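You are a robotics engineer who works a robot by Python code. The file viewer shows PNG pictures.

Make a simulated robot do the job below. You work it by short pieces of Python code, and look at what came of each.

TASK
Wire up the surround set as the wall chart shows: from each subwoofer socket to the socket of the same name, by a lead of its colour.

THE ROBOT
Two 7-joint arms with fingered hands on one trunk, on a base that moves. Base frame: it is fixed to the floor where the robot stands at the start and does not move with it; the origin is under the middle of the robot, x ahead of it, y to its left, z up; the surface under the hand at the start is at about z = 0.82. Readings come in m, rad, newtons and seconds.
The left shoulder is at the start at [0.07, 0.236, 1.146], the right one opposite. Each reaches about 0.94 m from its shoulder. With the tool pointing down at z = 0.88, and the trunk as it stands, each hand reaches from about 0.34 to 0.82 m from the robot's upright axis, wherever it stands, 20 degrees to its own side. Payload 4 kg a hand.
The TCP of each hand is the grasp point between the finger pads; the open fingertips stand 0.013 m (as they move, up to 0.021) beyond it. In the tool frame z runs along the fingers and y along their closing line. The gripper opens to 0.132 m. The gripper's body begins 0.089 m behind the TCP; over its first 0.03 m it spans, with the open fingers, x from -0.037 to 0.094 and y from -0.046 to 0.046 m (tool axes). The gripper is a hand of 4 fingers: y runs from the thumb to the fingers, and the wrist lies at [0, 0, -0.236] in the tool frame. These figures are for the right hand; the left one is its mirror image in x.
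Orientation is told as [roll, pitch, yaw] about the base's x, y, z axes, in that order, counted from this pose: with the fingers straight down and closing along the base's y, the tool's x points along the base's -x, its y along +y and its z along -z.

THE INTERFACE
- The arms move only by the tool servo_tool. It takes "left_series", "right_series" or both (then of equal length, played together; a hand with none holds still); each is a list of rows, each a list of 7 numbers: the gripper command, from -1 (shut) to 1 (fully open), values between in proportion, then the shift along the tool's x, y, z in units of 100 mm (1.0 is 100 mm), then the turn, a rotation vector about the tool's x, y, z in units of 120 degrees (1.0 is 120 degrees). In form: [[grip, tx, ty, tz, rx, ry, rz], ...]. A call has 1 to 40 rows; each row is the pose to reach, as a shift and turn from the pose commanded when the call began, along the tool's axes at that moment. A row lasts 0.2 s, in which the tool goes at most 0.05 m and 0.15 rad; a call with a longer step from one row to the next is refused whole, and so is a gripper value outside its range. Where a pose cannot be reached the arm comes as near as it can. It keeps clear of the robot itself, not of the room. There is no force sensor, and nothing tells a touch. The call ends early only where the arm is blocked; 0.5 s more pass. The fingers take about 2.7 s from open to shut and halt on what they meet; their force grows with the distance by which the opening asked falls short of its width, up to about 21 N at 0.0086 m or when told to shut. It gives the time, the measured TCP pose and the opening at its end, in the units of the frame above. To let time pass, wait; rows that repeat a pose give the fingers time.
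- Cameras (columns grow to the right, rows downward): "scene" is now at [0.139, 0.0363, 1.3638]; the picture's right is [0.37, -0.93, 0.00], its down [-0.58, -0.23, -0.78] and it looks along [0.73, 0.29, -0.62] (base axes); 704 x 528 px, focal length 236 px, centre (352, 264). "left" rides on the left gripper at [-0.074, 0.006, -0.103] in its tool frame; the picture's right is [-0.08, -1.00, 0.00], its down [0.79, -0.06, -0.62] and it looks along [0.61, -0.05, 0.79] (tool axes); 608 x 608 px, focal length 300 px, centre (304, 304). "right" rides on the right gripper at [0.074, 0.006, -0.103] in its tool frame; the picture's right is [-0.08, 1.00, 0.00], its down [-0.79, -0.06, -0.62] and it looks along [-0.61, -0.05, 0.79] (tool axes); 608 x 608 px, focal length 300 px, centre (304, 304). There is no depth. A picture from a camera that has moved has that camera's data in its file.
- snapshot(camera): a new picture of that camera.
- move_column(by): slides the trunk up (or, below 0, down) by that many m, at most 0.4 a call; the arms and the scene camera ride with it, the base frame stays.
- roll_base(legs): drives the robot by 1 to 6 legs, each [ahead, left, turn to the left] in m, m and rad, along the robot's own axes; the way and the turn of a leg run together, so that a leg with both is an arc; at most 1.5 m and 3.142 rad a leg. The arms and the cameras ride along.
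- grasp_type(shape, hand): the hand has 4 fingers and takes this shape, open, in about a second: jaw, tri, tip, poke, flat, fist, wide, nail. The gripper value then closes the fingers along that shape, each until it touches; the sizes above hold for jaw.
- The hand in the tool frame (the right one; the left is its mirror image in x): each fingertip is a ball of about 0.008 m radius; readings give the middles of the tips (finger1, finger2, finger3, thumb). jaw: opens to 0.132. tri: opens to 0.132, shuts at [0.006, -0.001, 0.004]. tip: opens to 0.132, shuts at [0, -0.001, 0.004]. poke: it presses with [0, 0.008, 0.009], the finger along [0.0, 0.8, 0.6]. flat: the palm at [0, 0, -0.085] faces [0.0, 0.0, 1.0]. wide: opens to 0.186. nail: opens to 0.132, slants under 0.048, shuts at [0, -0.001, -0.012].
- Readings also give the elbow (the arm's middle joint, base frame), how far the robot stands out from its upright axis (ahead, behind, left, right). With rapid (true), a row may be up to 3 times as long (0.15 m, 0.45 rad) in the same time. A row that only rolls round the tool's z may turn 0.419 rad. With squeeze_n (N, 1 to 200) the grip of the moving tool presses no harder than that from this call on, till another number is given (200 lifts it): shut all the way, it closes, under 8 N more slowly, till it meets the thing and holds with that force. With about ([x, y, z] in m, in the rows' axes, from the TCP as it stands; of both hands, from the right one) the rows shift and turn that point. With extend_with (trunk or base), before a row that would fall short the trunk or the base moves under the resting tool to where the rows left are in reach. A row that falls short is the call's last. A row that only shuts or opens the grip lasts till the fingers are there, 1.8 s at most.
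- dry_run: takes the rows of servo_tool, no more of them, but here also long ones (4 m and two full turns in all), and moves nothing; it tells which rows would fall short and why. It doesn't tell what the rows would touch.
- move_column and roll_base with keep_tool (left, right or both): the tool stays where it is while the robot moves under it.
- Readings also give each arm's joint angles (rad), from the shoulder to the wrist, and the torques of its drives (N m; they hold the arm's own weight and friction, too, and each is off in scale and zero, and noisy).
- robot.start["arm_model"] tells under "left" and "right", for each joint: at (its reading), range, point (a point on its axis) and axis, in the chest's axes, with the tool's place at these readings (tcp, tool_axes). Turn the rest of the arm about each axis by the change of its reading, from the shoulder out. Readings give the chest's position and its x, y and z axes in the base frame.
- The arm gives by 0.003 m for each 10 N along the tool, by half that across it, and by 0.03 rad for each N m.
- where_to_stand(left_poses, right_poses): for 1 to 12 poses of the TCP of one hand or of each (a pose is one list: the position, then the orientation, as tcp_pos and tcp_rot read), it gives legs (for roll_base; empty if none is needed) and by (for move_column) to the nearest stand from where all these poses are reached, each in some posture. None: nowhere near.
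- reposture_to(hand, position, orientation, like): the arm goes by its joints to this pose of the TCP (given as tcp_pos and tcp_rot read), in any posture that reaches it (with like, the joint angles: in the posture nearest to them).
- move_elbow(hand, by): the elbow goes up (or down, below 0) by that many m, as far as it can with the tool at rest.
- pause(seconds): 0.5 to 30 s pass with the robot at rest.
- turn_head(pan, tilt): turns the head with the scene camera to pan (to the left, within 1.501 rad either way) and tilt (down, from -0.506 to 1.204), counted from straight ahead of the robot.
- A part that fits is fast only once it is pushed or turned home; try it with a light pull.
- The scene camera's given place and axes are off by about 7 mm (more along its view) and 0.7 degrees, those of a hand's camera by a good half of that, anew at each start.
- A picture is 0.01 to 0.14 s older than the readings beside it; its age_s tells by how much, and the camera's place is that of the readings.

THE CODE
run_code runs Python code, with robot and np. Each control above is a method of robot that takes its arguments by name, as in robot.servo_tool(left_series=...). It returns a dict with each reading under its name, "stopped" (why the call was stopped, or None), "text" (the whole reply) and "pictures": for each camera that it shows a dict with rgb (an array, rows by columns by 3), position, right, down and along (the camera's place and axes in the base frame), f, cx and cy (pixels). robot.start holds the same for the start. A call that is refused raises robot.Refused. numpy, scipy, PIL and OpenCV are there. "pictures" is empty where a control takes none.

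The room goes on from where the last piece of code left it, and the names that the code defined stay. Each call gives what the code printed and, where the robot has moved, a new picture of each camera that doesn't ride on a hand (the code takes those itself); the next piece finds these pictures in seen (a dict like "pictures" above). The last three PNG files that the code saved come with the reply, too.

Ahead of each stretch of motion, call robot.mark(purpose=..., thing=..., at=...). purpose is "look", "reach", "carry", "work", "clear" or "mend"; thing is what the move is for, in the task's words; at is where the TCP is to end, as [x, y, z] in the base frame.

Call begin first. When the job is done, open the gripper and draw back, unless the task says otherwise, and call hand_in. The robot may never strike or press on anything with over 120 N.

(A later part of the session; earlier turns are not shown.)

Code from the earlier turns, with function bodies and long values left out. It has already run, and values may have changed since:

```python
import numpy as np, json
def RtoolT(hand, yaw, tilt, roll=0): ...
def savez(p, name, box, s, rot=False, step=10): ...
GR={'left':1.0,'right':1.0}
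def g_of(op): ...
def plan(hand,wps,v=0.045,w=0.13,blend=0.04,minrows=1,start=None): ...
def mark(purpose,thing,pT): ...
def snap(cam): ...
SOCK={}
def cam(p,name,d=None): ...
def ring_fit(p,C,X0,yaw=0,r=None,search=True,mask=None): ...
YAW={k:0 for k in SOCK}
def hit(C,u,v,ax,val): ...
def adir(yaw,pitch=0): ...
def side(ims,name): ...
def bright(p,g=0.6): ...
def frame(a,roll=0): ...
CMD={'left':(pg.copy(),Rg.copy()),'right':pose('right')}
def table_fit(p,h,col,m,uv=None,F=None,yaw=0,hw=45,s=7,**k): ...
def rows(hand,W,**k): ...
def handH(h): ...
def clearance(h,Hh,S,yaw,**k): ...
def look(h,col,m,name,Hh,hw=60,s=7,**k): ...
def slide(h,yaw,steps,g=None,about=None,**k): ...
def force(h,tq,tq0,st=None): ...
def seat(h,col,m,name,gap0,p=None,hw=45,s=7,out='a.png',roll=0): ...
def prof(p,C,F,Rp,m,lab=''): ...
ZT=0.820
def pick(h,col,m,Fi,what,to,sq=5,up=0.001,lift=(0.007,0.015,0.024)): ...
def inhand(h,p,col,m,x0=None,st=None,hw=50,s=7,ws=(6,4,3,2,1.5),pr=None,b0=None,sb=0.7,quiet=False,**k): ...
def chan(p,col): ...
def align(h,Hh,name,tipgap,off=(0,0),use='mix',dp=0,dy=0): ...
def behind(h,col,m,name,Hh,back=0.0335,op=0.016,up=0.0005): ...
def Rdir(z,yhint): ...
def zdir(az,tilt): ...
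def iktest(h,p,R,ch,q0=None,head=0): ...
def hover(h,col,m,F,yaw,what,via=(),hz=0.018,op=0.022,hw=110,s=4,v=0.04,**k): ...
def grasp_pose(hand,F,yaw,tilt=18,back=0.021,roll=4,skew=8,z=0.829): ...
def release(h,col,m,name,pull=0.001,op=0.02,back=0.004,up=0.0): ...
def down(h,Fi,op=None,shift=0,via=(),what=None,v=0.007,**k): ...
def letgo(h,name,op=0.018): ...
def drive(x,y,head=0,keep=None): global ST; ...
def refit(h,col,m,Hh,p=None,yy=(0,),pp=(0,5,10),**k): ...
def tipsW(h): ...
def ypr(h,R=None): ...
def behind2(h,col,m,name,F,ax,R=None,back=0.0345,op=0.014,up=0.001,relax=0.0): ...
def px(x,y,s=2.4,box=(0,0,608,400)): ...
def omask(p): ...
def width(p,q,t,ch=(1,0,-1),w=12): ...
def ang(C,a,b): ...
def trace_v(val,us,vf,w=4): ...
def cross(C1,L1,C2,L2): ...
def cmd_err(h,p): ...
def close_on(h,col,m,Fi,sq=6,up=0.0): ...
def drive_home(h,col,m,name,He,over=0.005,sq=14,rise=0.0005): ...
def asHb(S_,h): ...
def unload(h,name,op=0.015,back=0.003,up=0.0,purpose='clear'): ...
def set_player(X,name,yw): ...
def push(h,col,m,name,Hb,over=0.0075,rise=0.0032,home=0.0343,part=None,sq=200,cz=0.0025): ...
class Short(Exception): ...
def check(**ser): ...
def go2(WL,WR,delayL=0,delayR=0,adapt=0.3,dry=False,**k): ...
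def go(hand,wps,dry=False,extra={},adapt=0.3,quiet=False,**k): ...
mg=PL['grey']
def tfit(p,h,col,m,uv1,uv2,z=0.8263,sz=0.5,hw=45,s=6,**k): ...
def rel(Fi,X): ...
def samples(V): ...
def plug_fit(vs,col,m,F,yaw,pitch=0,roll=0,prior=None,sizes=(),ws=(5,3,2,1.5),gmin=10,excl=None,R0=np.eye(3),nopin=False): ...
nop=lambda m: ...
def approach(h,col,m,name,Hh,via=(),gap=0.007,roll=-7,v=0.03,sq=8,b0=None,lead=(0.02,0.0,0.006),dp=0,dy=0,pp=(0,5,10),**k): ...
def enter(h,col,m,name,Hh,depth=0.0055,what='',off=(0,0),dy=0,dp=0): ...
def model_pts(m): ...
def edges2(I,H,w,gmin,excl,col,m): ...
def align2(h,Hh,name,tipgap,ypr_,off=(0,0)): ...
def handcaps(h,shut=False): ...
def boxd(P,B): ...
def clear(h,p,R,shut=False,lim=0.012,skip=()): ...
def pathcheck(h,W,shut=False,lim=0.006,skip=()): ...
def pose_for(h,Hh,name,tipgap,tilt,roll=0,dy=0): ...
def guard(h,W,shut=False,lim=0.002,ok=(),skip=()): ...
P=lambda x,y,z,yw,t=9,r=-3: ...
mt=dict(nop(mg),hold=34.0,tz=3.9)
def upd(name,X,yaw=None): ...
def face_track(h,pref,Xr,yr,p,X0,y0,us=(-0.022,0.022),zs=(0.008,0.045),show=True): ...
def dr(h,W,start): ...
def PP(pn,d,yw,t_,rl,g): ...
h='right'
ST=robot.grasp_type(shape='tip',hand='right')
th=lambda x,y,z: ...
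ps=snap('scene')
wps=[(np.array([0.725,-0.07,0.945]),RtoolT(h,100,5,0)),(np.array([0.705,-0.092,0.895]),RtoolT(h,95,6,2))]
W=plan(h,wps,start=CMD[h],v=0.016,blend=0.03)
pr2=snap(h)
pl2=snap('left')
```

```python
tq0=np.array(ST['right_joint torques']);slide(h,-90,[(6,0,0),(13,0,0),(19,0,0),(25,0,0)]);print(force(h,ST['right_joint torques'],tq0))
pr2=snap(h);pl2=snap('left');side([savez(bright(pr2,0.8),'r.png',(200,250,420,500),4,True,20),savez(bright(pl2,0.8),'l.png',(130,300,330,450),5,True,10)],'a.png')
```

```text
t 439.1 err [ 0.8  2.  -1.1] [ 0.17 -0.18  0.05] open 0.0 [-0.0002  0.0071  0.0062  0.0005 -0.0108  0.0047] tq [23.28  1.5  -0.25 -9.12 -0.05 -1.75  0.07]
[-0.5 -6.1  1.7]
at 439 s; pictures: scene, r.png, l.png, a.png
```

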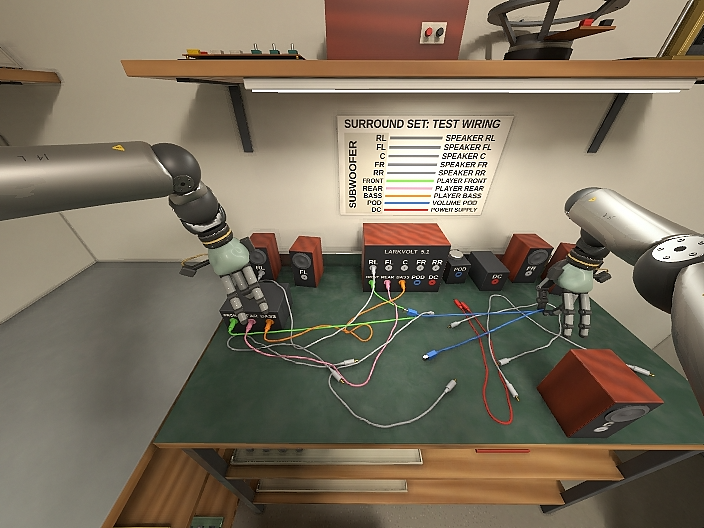

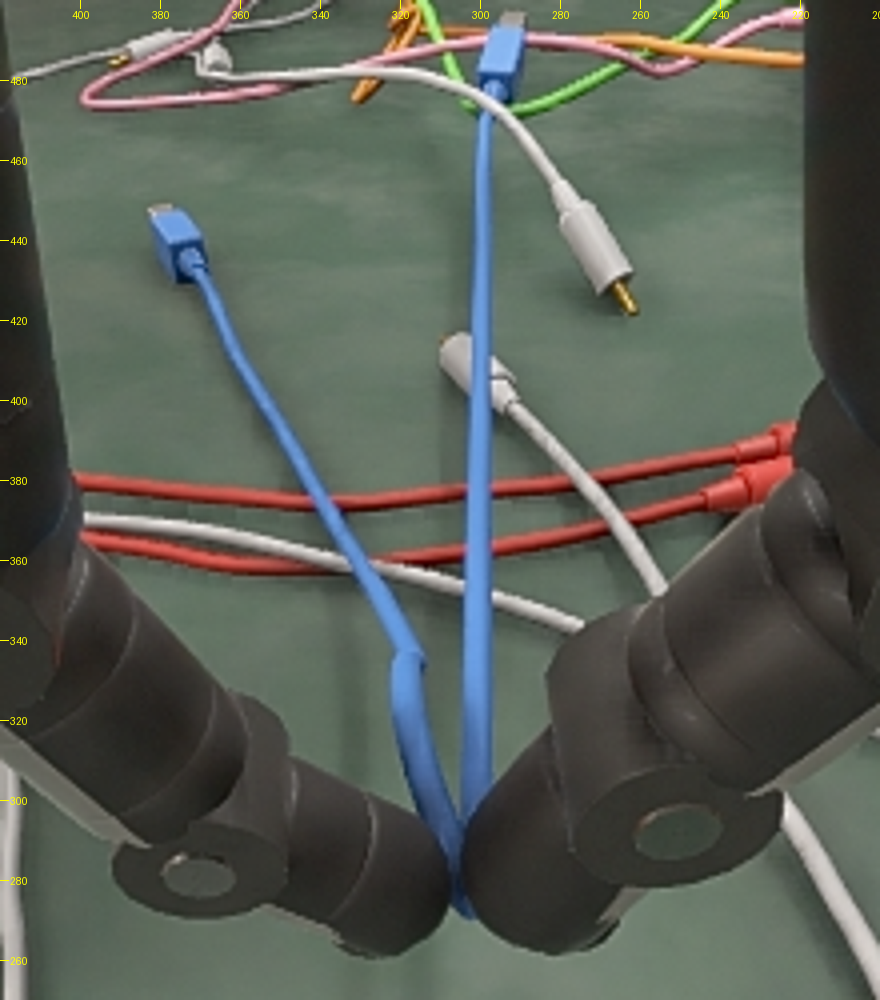

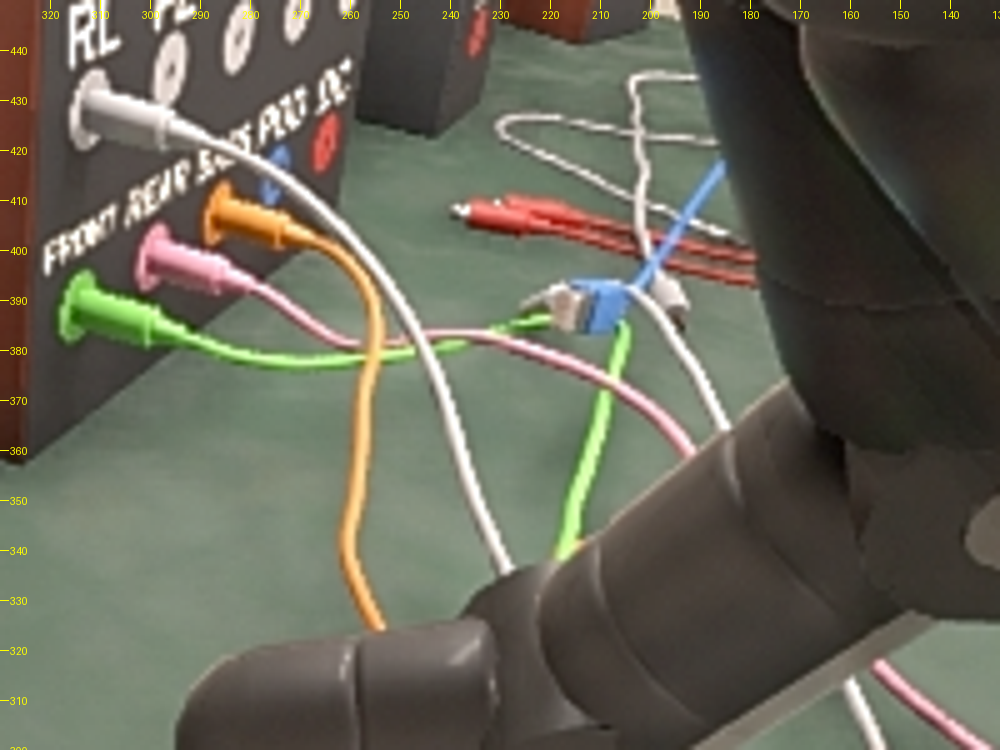

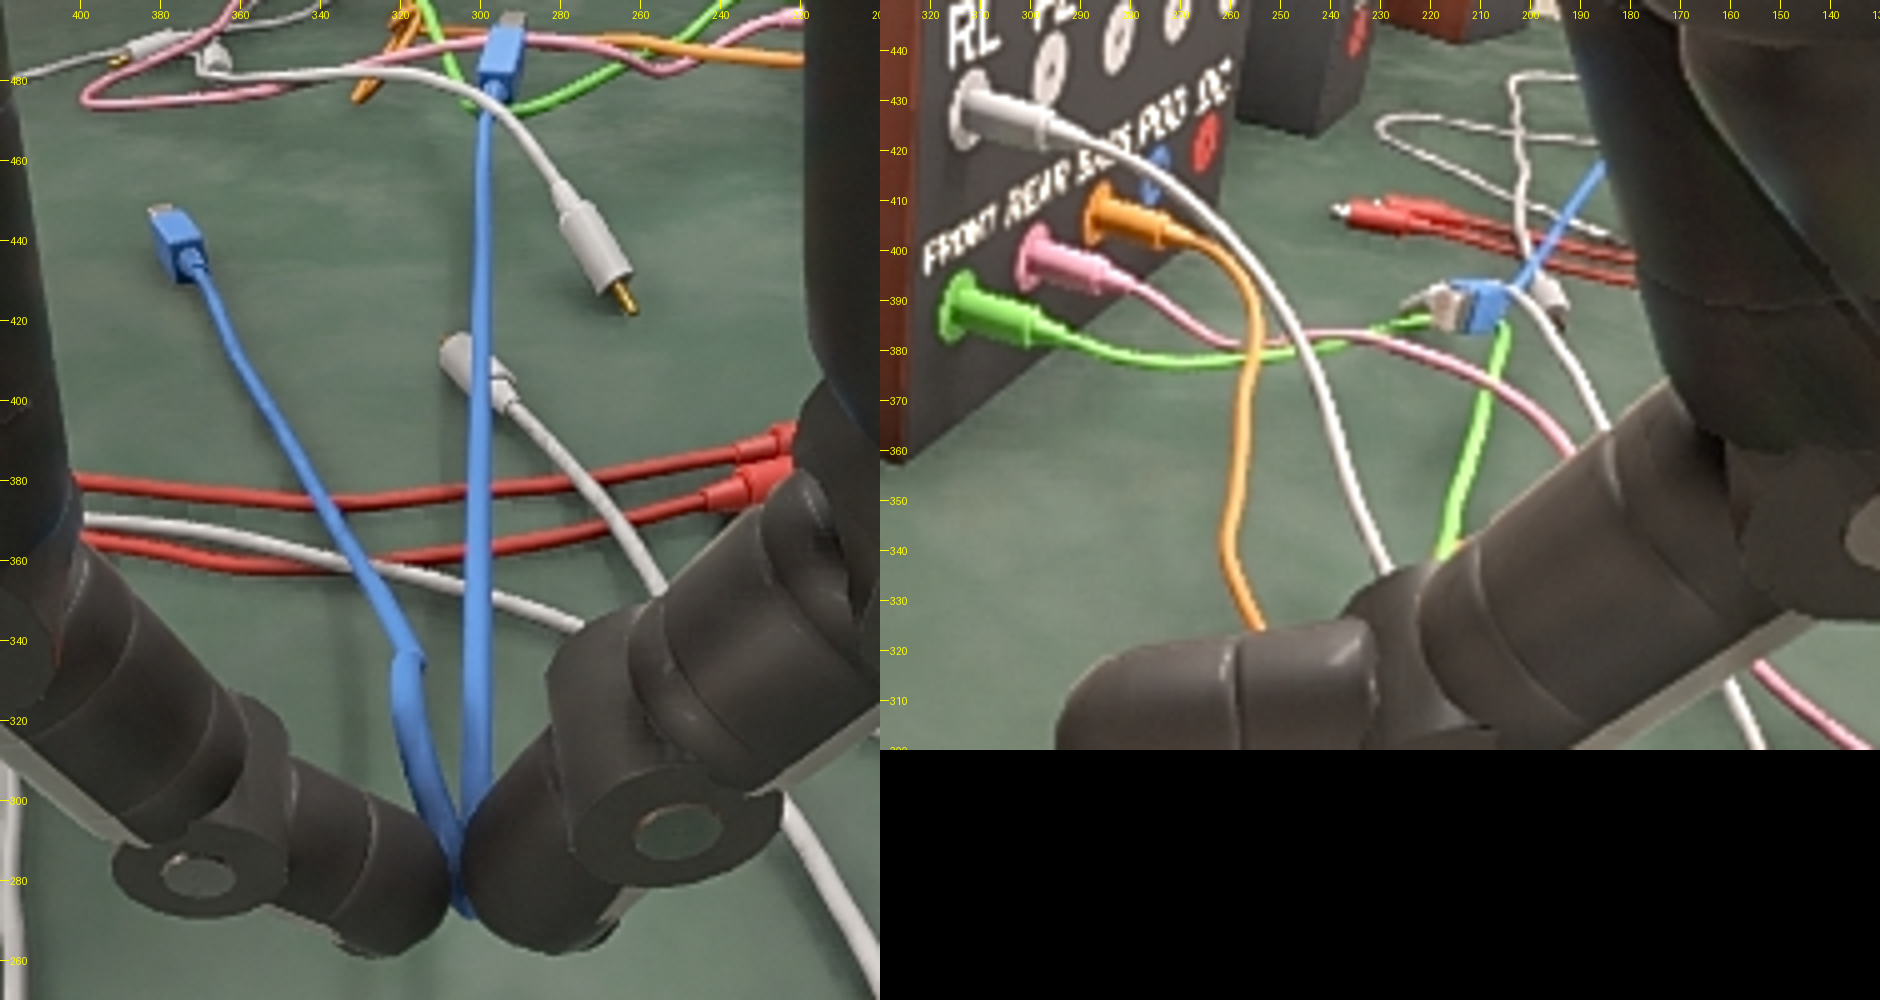

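```python
mark('clear','blue lead laid down',[0.69,-0.04,0.90])
wps=[(np.array([0.705,-0.075,0.885]),RtoolT(h,95,6,2)),(np.array([0.70,-0.045,0.848]),RtoolT(h,95,6,4))]
go(h,wps,v=0.022,blend=0.02)
p,R=CMD[h];g=g_of(0.03);rows(h,[(p,R,g),(p+[0,0,0.012],R,g),(p+[0,0,0.03],R,g),(p+[0,0.002,0.05],R,g)])
pr2=snap(h);pl2=snap('left');side([savez(bright(pr2,0.8),'r.png',(180,150,440,520),2.8,True,20),savez(bright(pl2,0.8),'l.png',(130,300,330,450),5,True,10)],'a.png');savez(snap('scene'),'s.png',(210,270,560,440),4,False,20)
```

```text
right t 441.3 p [ 0.6983 -0.047   0.8457] open 0.0 q [ 1.84  0.7  -2.25  0.88 -1.37  0.58 -1.51] elb [ 0.44 -0.02  1.21] stopped None
  err [-1.7 -2.  -2.3] [ 0.01  0.28 -0.14] tq [22.26 -1.64  5.17 -5.36 -0.43  0.07  0.04]
t 443.2 err [-0.   0.4  0.9] [ 0.08 -0.03  0.05] open 0.0297 [ 0.0002  0.0239  0.0052 -0.0002 -0.0251  0.0042] tq [21.69 -3.73  4.8  -5.7  -0.41  0.11  0.  ]
at 443 s; pictures: scene, l.png, a.png, s.png
```

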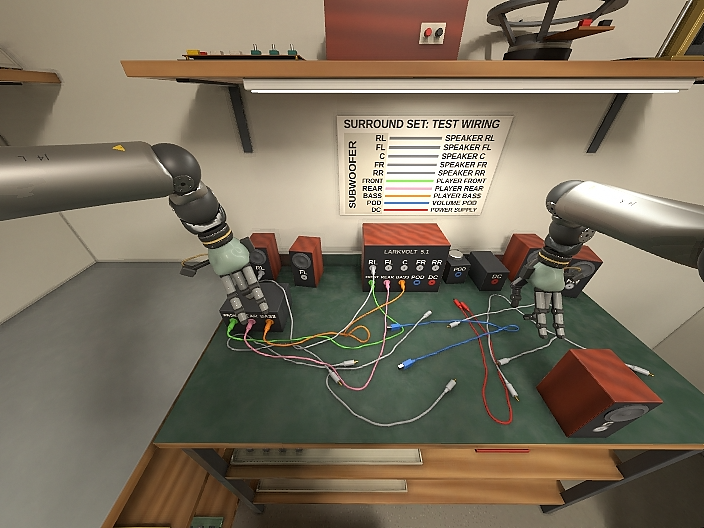

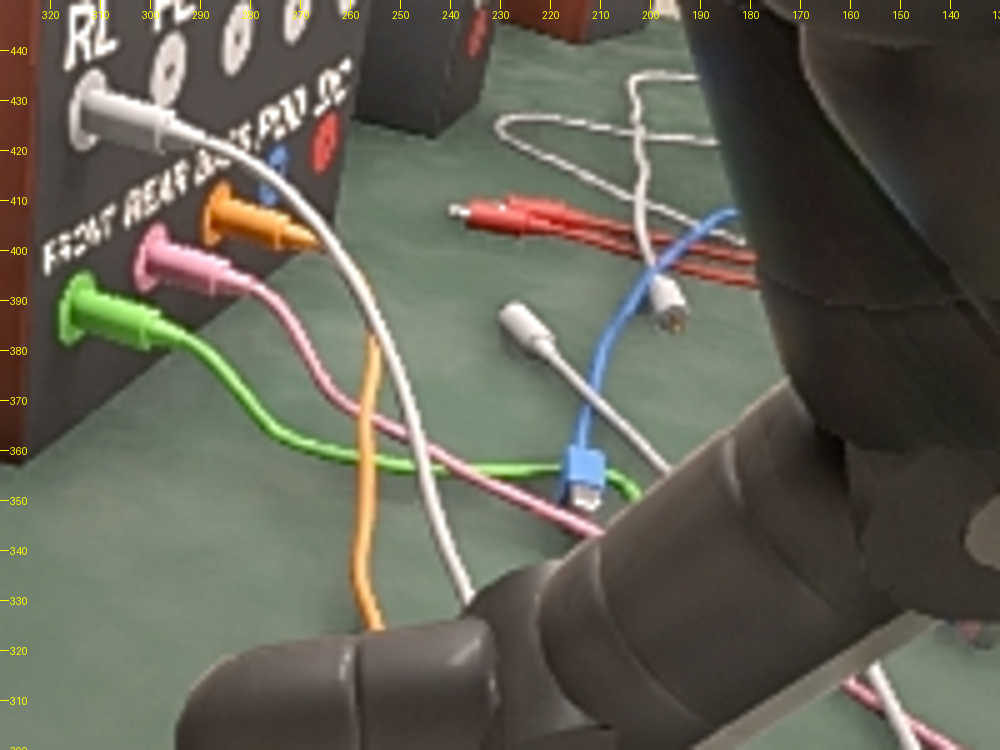

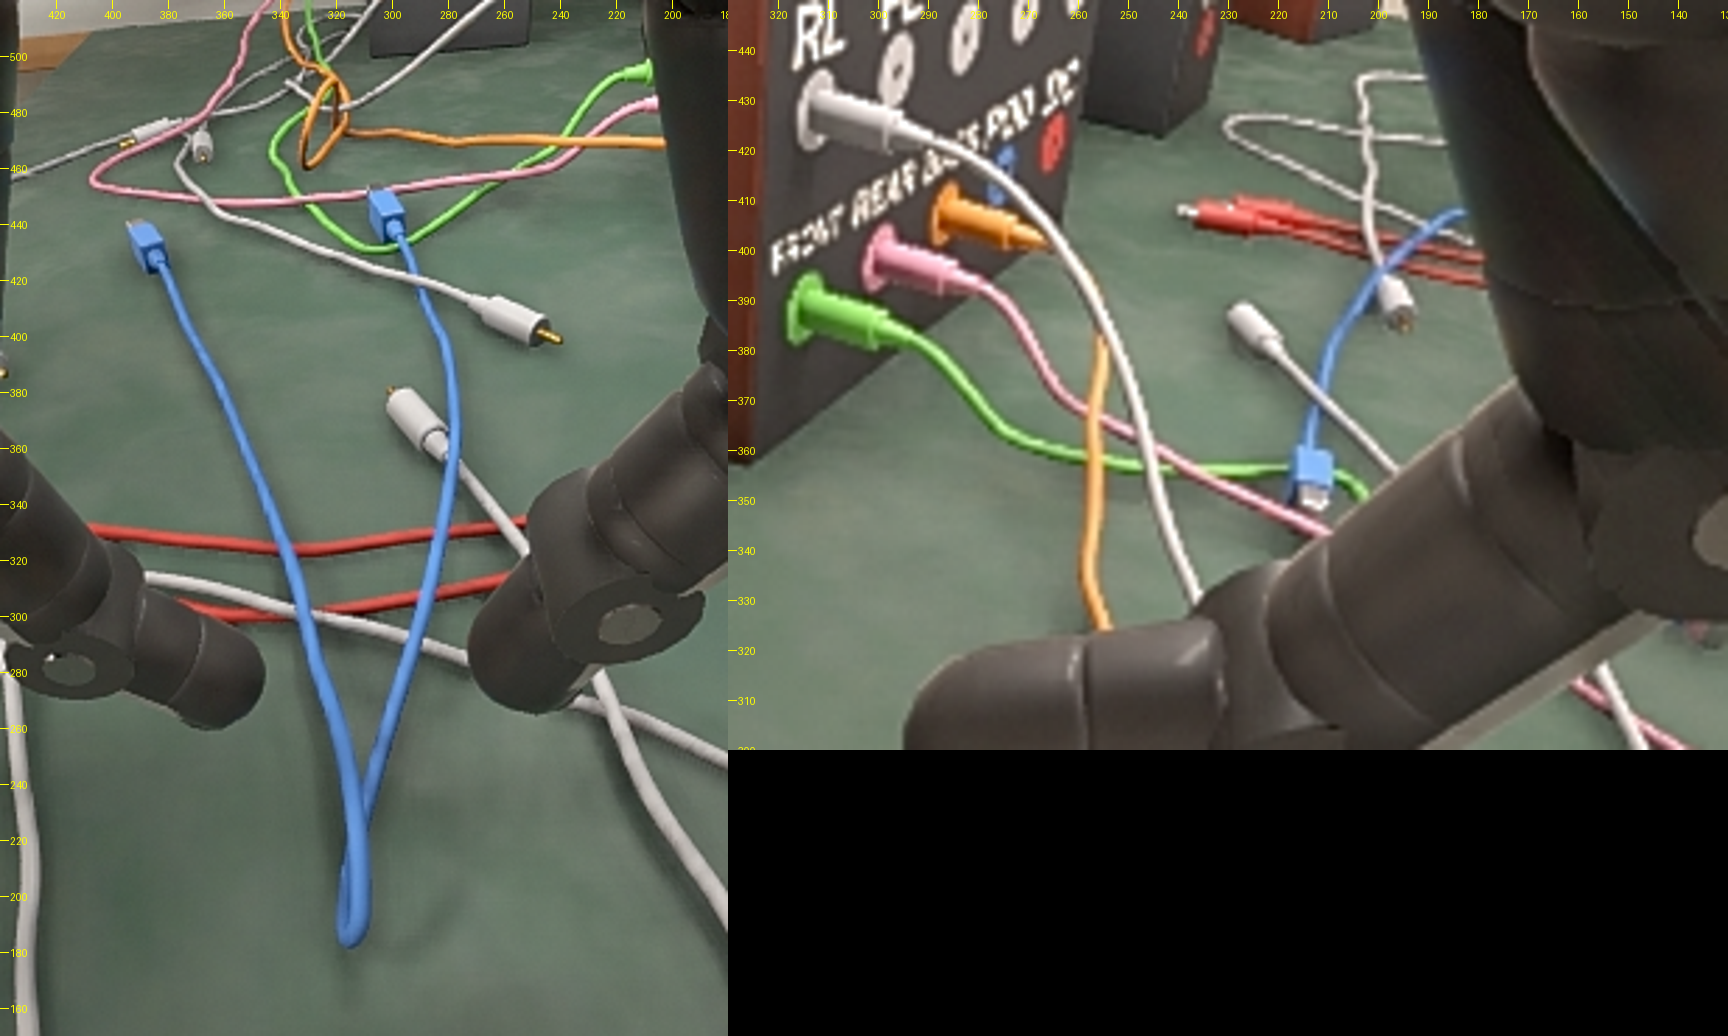

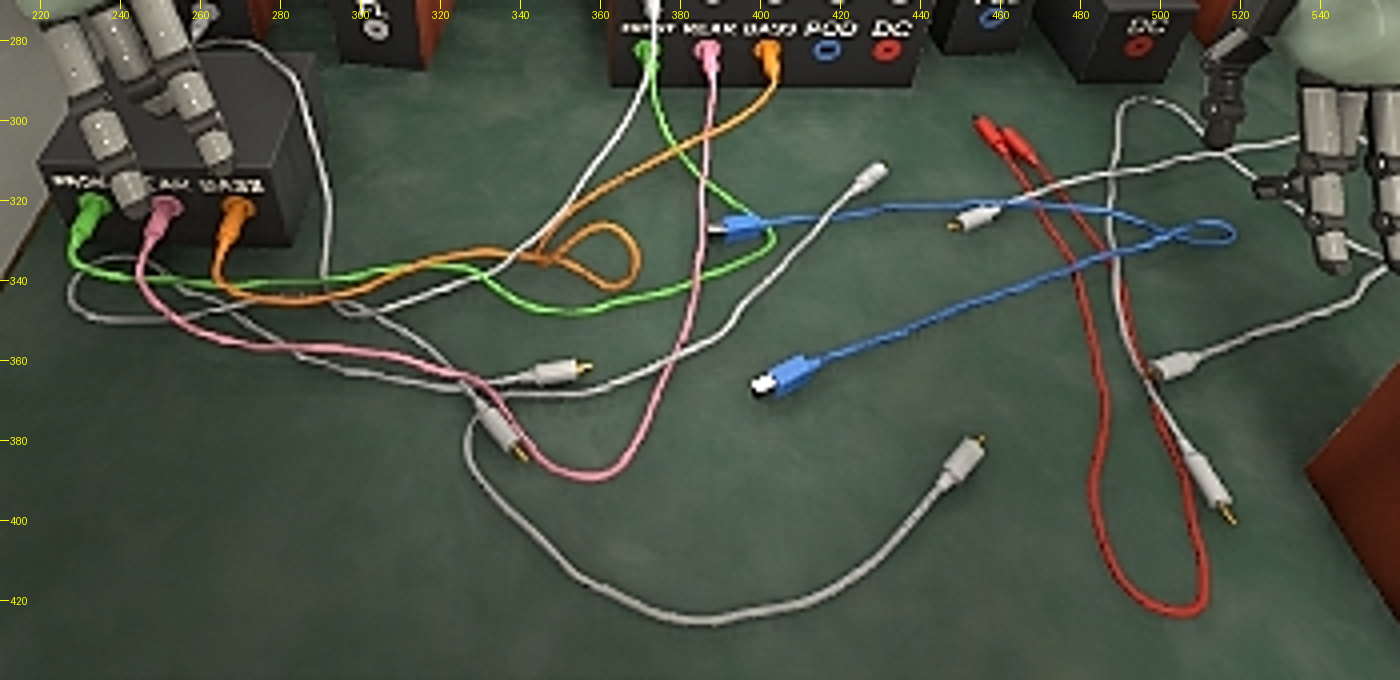

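```python
savez(bright(pl2,0.8),'l.png',(60,160,260,360),5.5,True,10)
C=cam(pl2,'left')
for n_ in ('pBASS','pREAR','pFRONT'):
    try: G=ring_fit(pl2,C,SOCK[n_],YAW[n_],search=8);print(n_,G['X'],G['share'])
    except Exception as e: print(n_,e)
savez(bright(pl2,0.8),'b.png',(200,0,450,260),4,True,20)
```

```text
pBASS [0.6815 0.6456 0.8655] 0.7777777777777778
pREAR [0.6826 0.6955 0.8661] 0.7638888888888888
pFRONT [0.6906 0.7436 0.8376] 0.375
at 443 s; pictures: l.png, b.png
```

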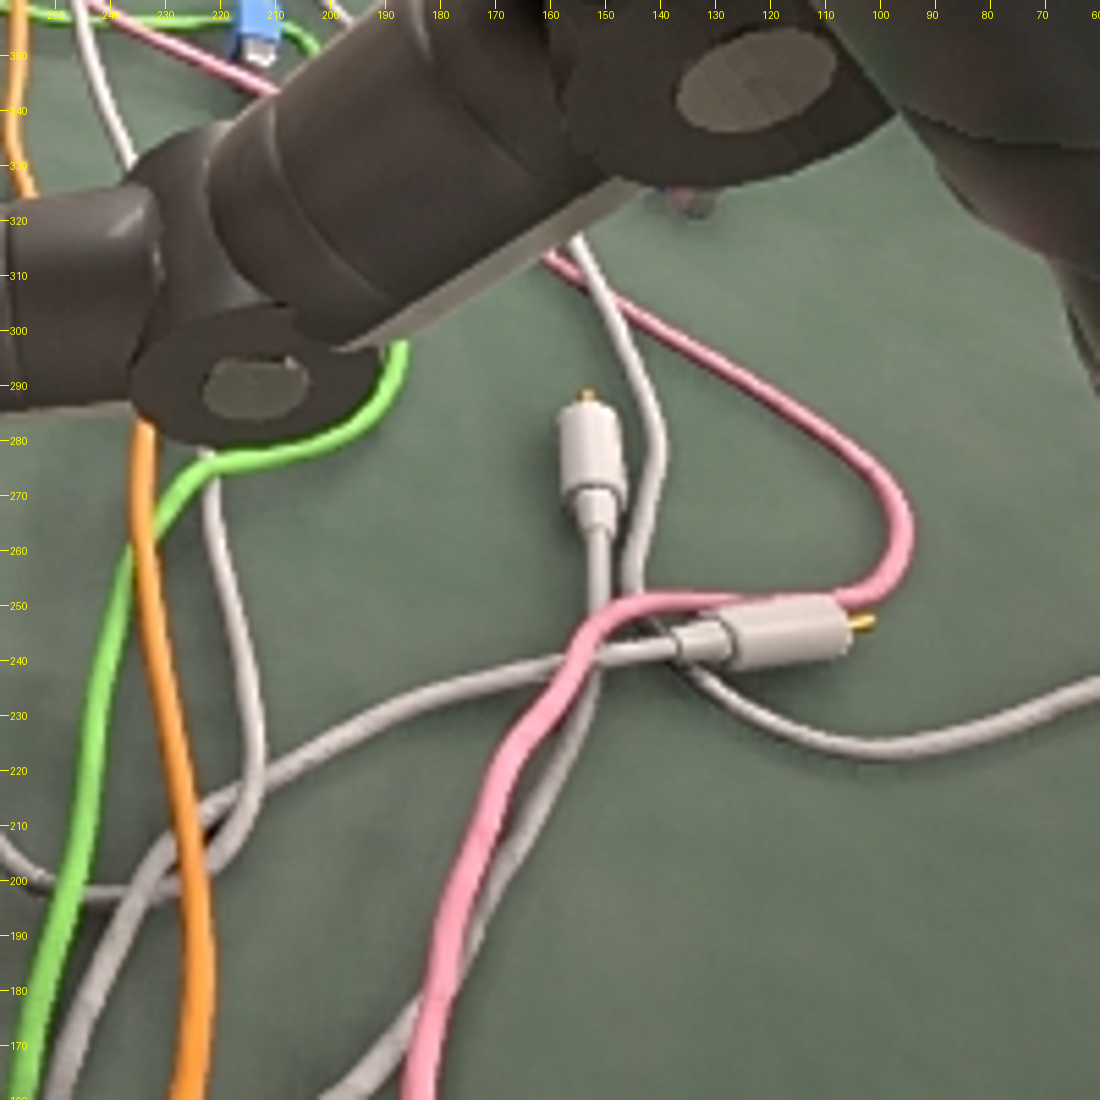

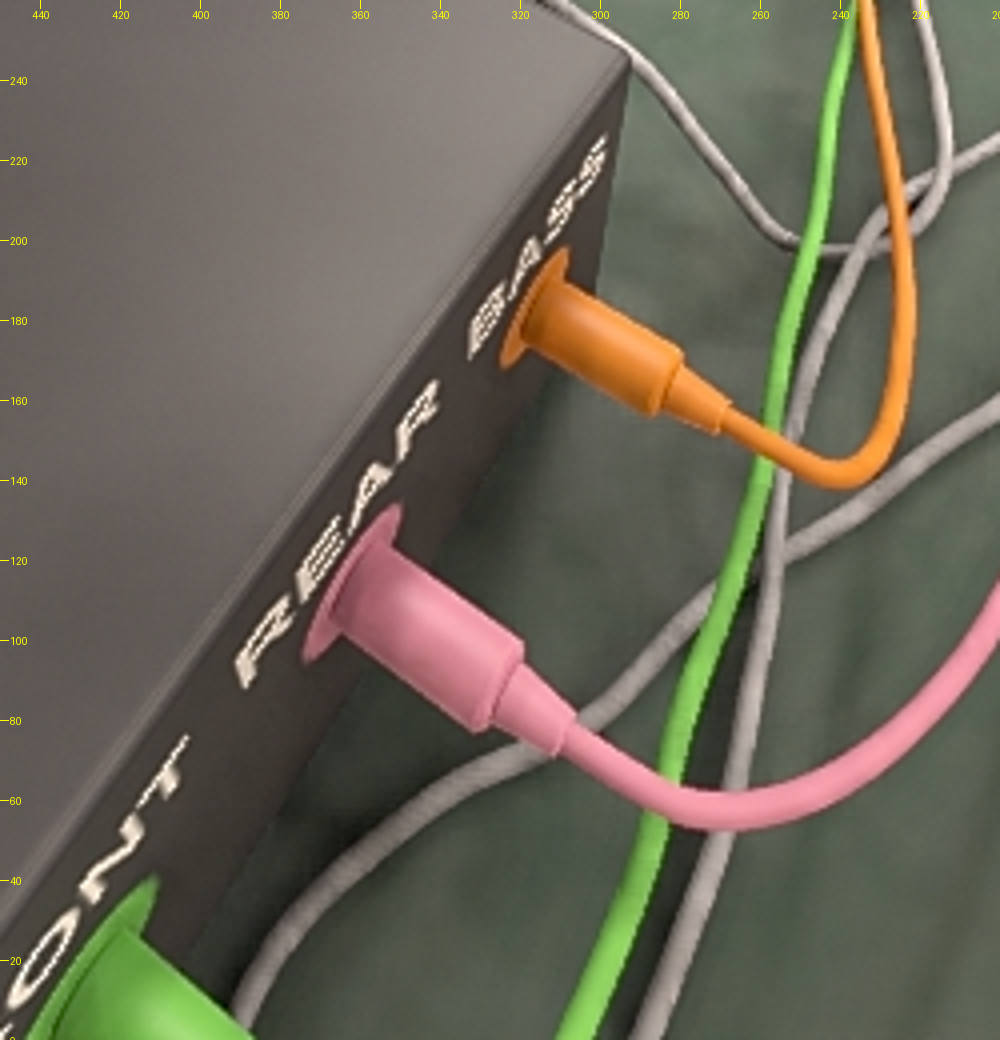

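```python
F2a=tfit(pl2,'left','grey',mg,(153,285),(152,267));F2b=tfit(pl2,'left','grey',mg,(107,246),(128,243.5));side([F2a['im'],F2b['im']],'a.png')
print([hit(C,*uv,2,0.8223).round(4) for uv in [(142,285),(141,275),(143,265),(145,255)]])
h='right';F=F2a['F'];yw=F2a['x'][3]
for sk in (0,10,18,25):
    gk=dict(tilt=14,roll=4,skew=sk,back=0.0345,z=0.828);pg,Rg=grasp_pose(h,F,yw,**gk)
    wps=[(np.array([0.66,0.10,0.93]),RtoolT(h,30,10,4),g_of(0.03)),(pg+[0.01,-0.03,0.08],Rg),(pg+[0,0,0.02],Rg)]
    try: go(h,wps,dry=True,v=0.045,w=0.14);print(sk)
    except Short as e: print(sk,str(e)[:200])
```

```text
grey [586.2 412.8 826.3 -78.9   0.9  -0. ] 55 62
grey [ 536.3  448.9  826.3 -139.8    0.4   -0. ] 63 87
[array([0.5733, 0.3961, 0.8223]), array([0.5703, 0.415 , 0.8223]), array([0.5706, 0.4345, 0.8223]), array([0.5709, 0.4527, 0.8223])]
25 rows ok
0
24 rows ok
10
23 rows ok
18
22 rows ok
25
at 443 s; pictures: scene, a.png
```

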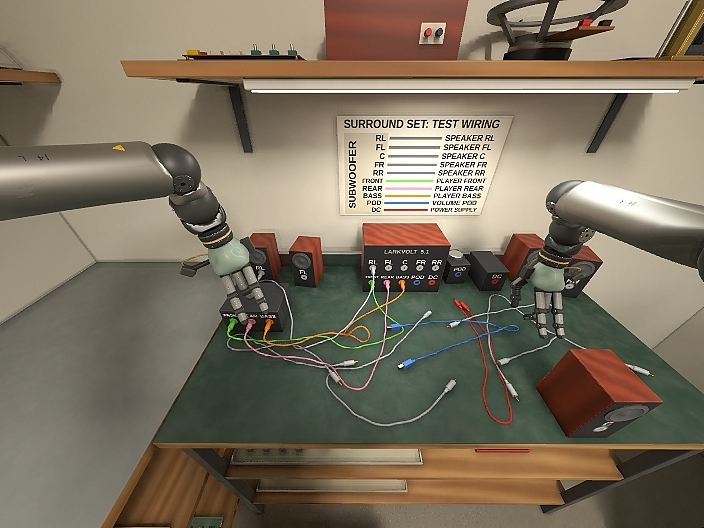

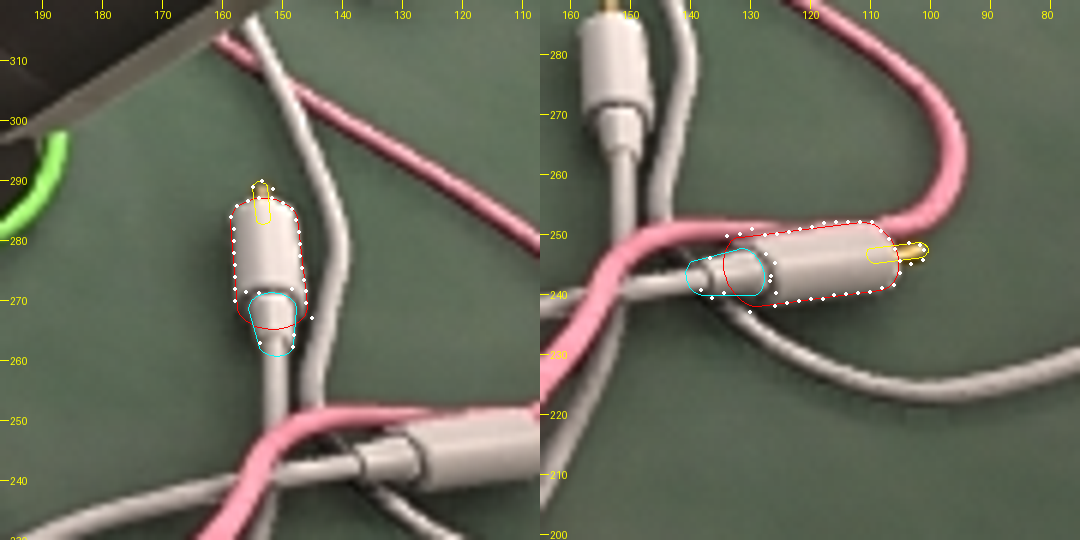

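```python
gk=dict(tilt=14,roll=3,skew=20,back=0.0345,z=0.828);pg,Rg=grasp_pose(h,F,yw,**gk)
mark('reach','grey lead plug for subwoofer FL',pg)
ST=robot.grasp_type(shape='nail',hand='right');GR[h]=1.0
wps=[(np.array([0.66,0.10,0.93]),RtoolT(h,30,10,4),g_of(0.07)),(pg+[0.01,-0.03,0.08],Rg,g_of(0.022)),(pg+[0,0,0.02],Rg)]
W=plan(h,wps,start=CMD[h],v=0.045,w=0.14);guard(h,W,lim=0.02)
go(h,wps,v=0.045,w=0.14)
p=snap(h);Fi=table_fit(p,h,'grey',mg,F=(F[0],F[1],ZT+0.006),yaw=yw,hw=80,s=5);Fi['pic']=p
side([Fi['im'],savez(bright(p,0.8),'r.png',(150,130,450,430),2.66,True,20)],'a.png')
```

```text
right t 449.8 p [0.5842 0.4477 0.836 ] open 0.022 q [ 1.96 -0.1  -2.04  1.67 -1.24  0.2   2.74] elb [0.48 0.25 1.27] stopped None
  err [ 1.   2.2 -1.3] [0.17 0.16 0.16] tq [18.4   5.16  6.56 -4.61 -0.44 -0.3   0.03]
grey [586.2 410.6 826.3 -79.2   0.2   0. ] 118 136
at 450 s; pictures: scene, r.png, a.png
```

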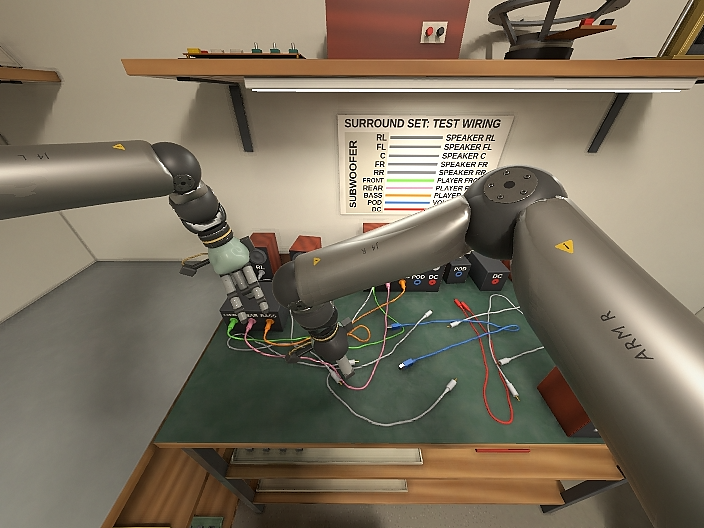

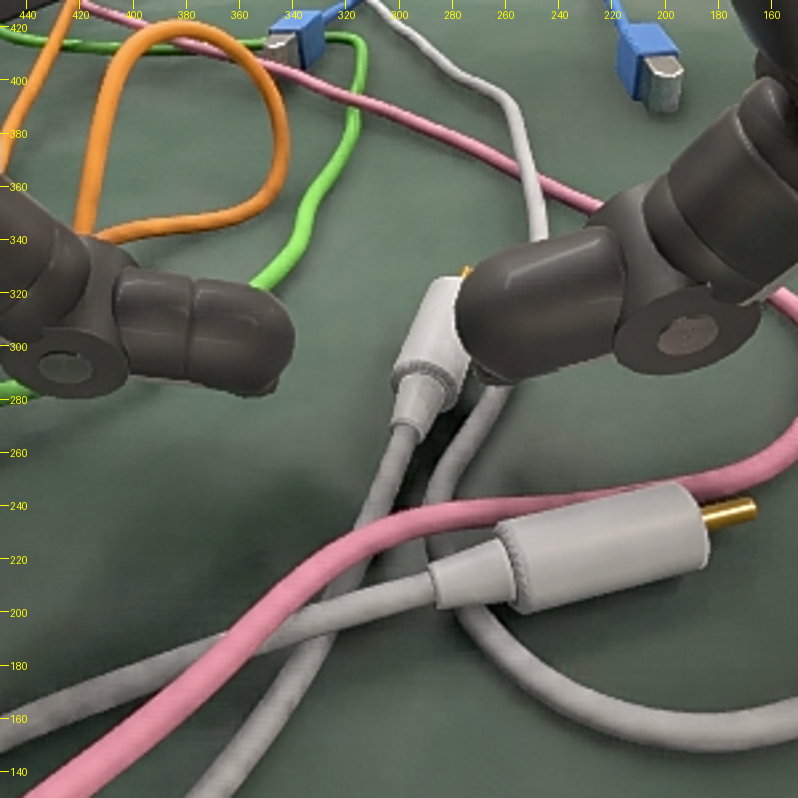

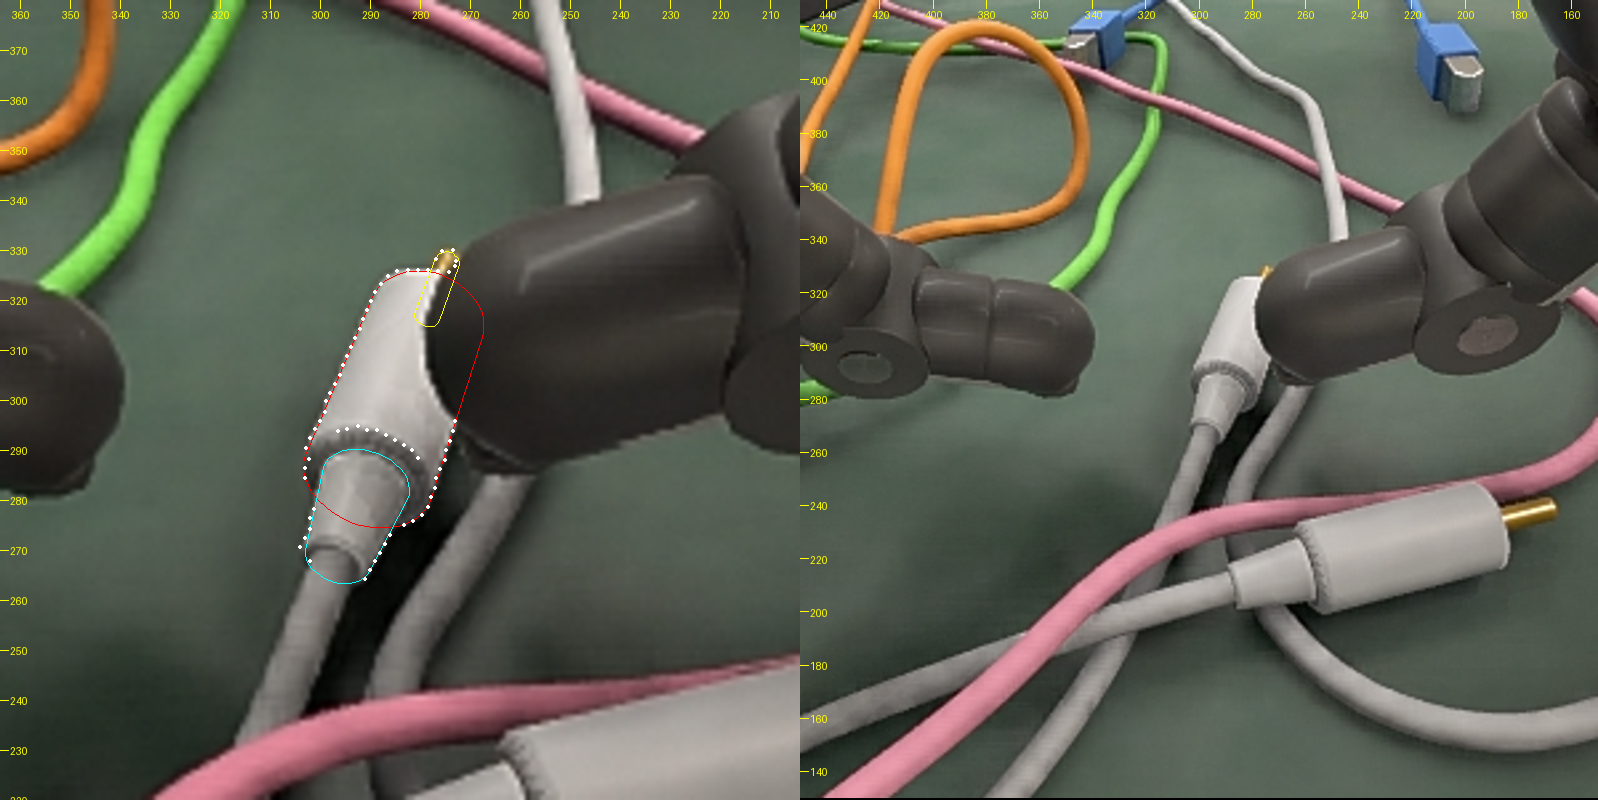

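```python
F=Fi['F'];yw=Fi['x'][3];a=adir(yw);rt=-frame(a)[:,1];gk.update(roll=1.5);pg,Rg=grasp_pose(h,F,yw,**gk);e=np.r_[cmd_err(h,Fi['pic'])[:2],0]
g=g_of(0.028);offT=Rg@np.array([0,-0.0225,-0.0115]);T0=F-a*0.036+rt*0.0122;dth=-frame(adir(yw+20))[:,1]
th=lambda d,z:np.r_[(T0+dth*d)[:2],z]-offT+e
W=[(th(0,0.845),Rg,g),(th(0,0.839),Rg,g),(th(0,0.834),Rg,g),(th(0,0.8305),Rg,g),(th(0.005,0.830),Rg,g),(th(0.012,0.830),Rg,g),(th(0.018,0.8305),Rg,g),(th(0.018,0.837),Rg,g),(th(0.010,0.841),Rg,g_of(0.02)),(pg+e+[0,0,0.012],Rg,g_of(0.014))]
rows(h,W);print(tipsW(h).round(4))
p=snap(h);Fi=table_fit(p,h,'grey',mg,F=F,yaw=yw,hw=80,s=5);Fi['pic']=p
side([Fi['im'],savez(bright(p,0.8),'r.png',(150,130,450,430),2.66,True,20)],'a.png')
```

```text
t 452.4 err [-1.3 -0.3  0.2] [-0.18 -0.11  0.  ] open 0.0174 [ 0.0003  0.0153 -0.011   0.0003 -0.0184 -0.0134] tq [19.42  4.11  6.95 -4.07 -0.71 -0.22  0.11]
[[0.6551 0.5147 0.8361]
 [0.5928 0.4523 0.8405]
 [0.6775 0.4774 0.8501]
 [0.5635 0.4355 0.8419]]
grey [584.9 410.9 826.3 -79.5   0.1  -0. ] 131 142
at 453 s; pictures: scene, r.png, a.png
```

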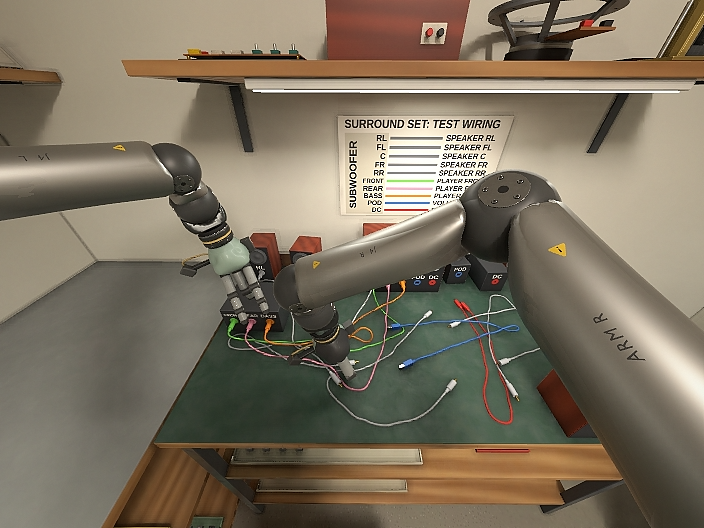

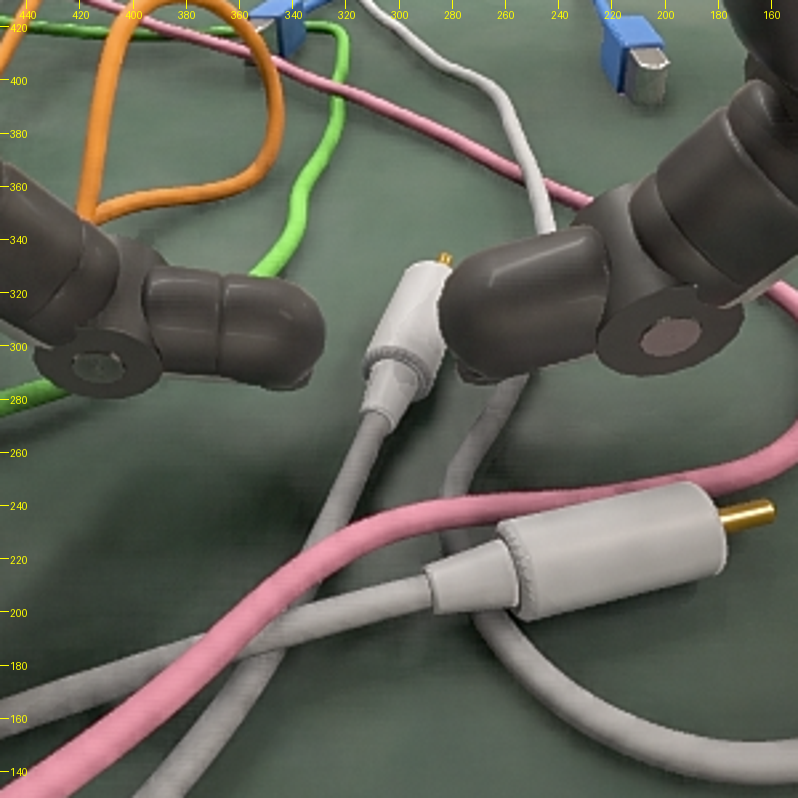

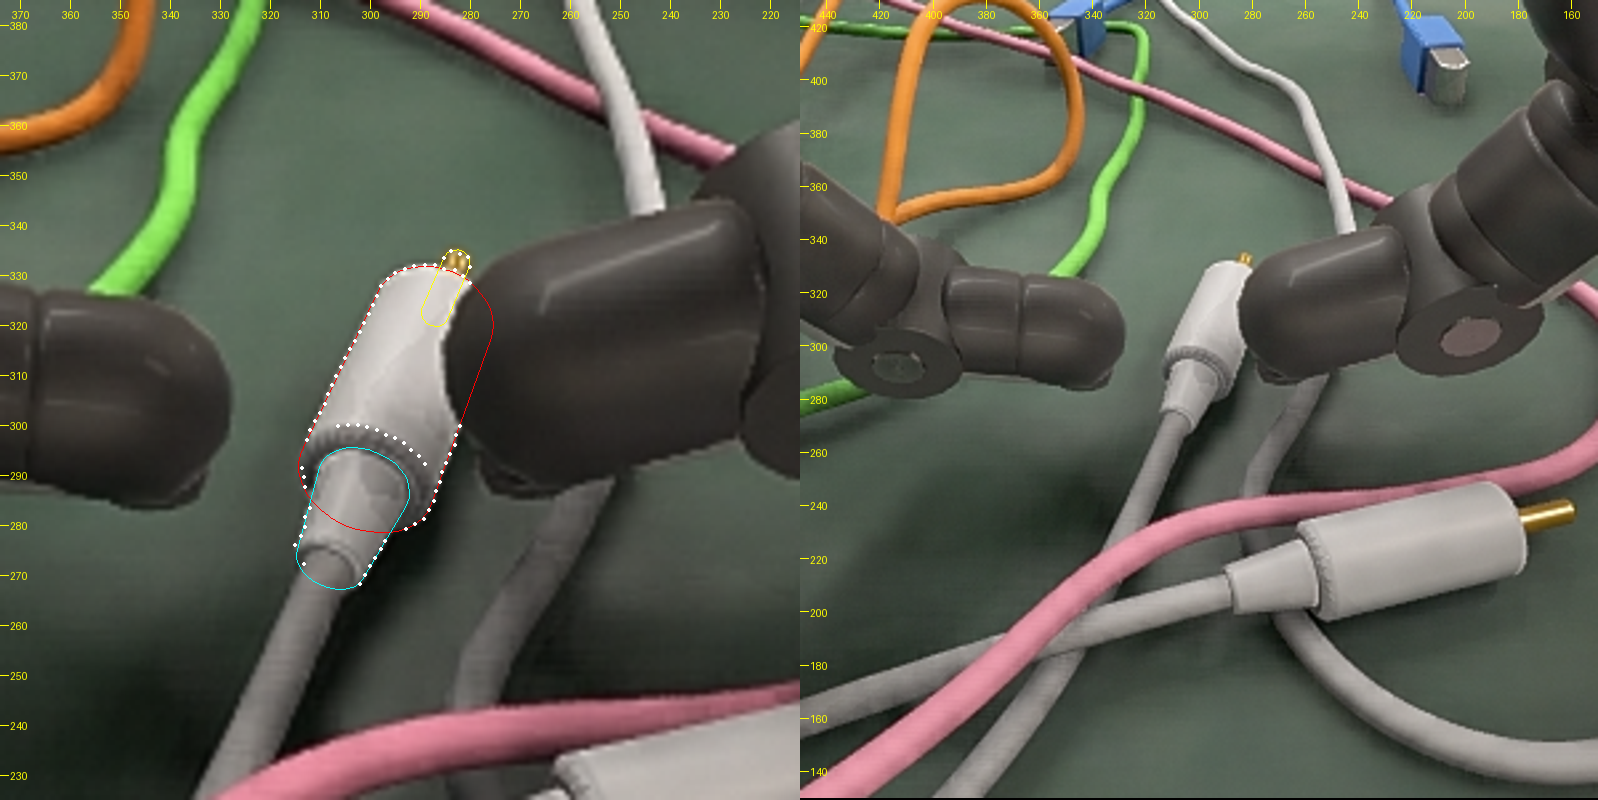

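```python
down(h,Fi,op=0.012,shift=0.0022,**dict(gk,back=0.0352))
Ht=close_on(h,'grey',mt,Fi,sq=8);print(tipsW(h).round(4))
```

```text
err [0.5 0.5 6.4] [-0.21 -0.18 -0.18] tq [14.34  3.07  4.08 -3.84  0.17 -0.17  0.02]
  tips z [0.8318 0.8341 0.8409 0.8383]
t 455.7 err [-1.2  0.8  4.5] [ 0.03 -0.37 -0.17] open 0.0 [ 0.0011  0.0097 -0.0101  0.     -0.0036 -0.0154] tq [16.33  4.94  4.65 -3.66 -0.4  -0.29  0.08]
inhand [32.1 -2.6  3.9 -6.1 -8.5  0. ] b 32.9 tips off [2.2 3.9] 70 74 sd [0.22 0.05 0.22 0.28 0.36]
[[0.6575 0.5177 0.8279]
 [0.5909 0.454  0.8311]
 [0.6791 0.4787 0.8388]
 [0.5791 0.4474 0.8361]]
at 456 s; pictures: scene, a.png
```

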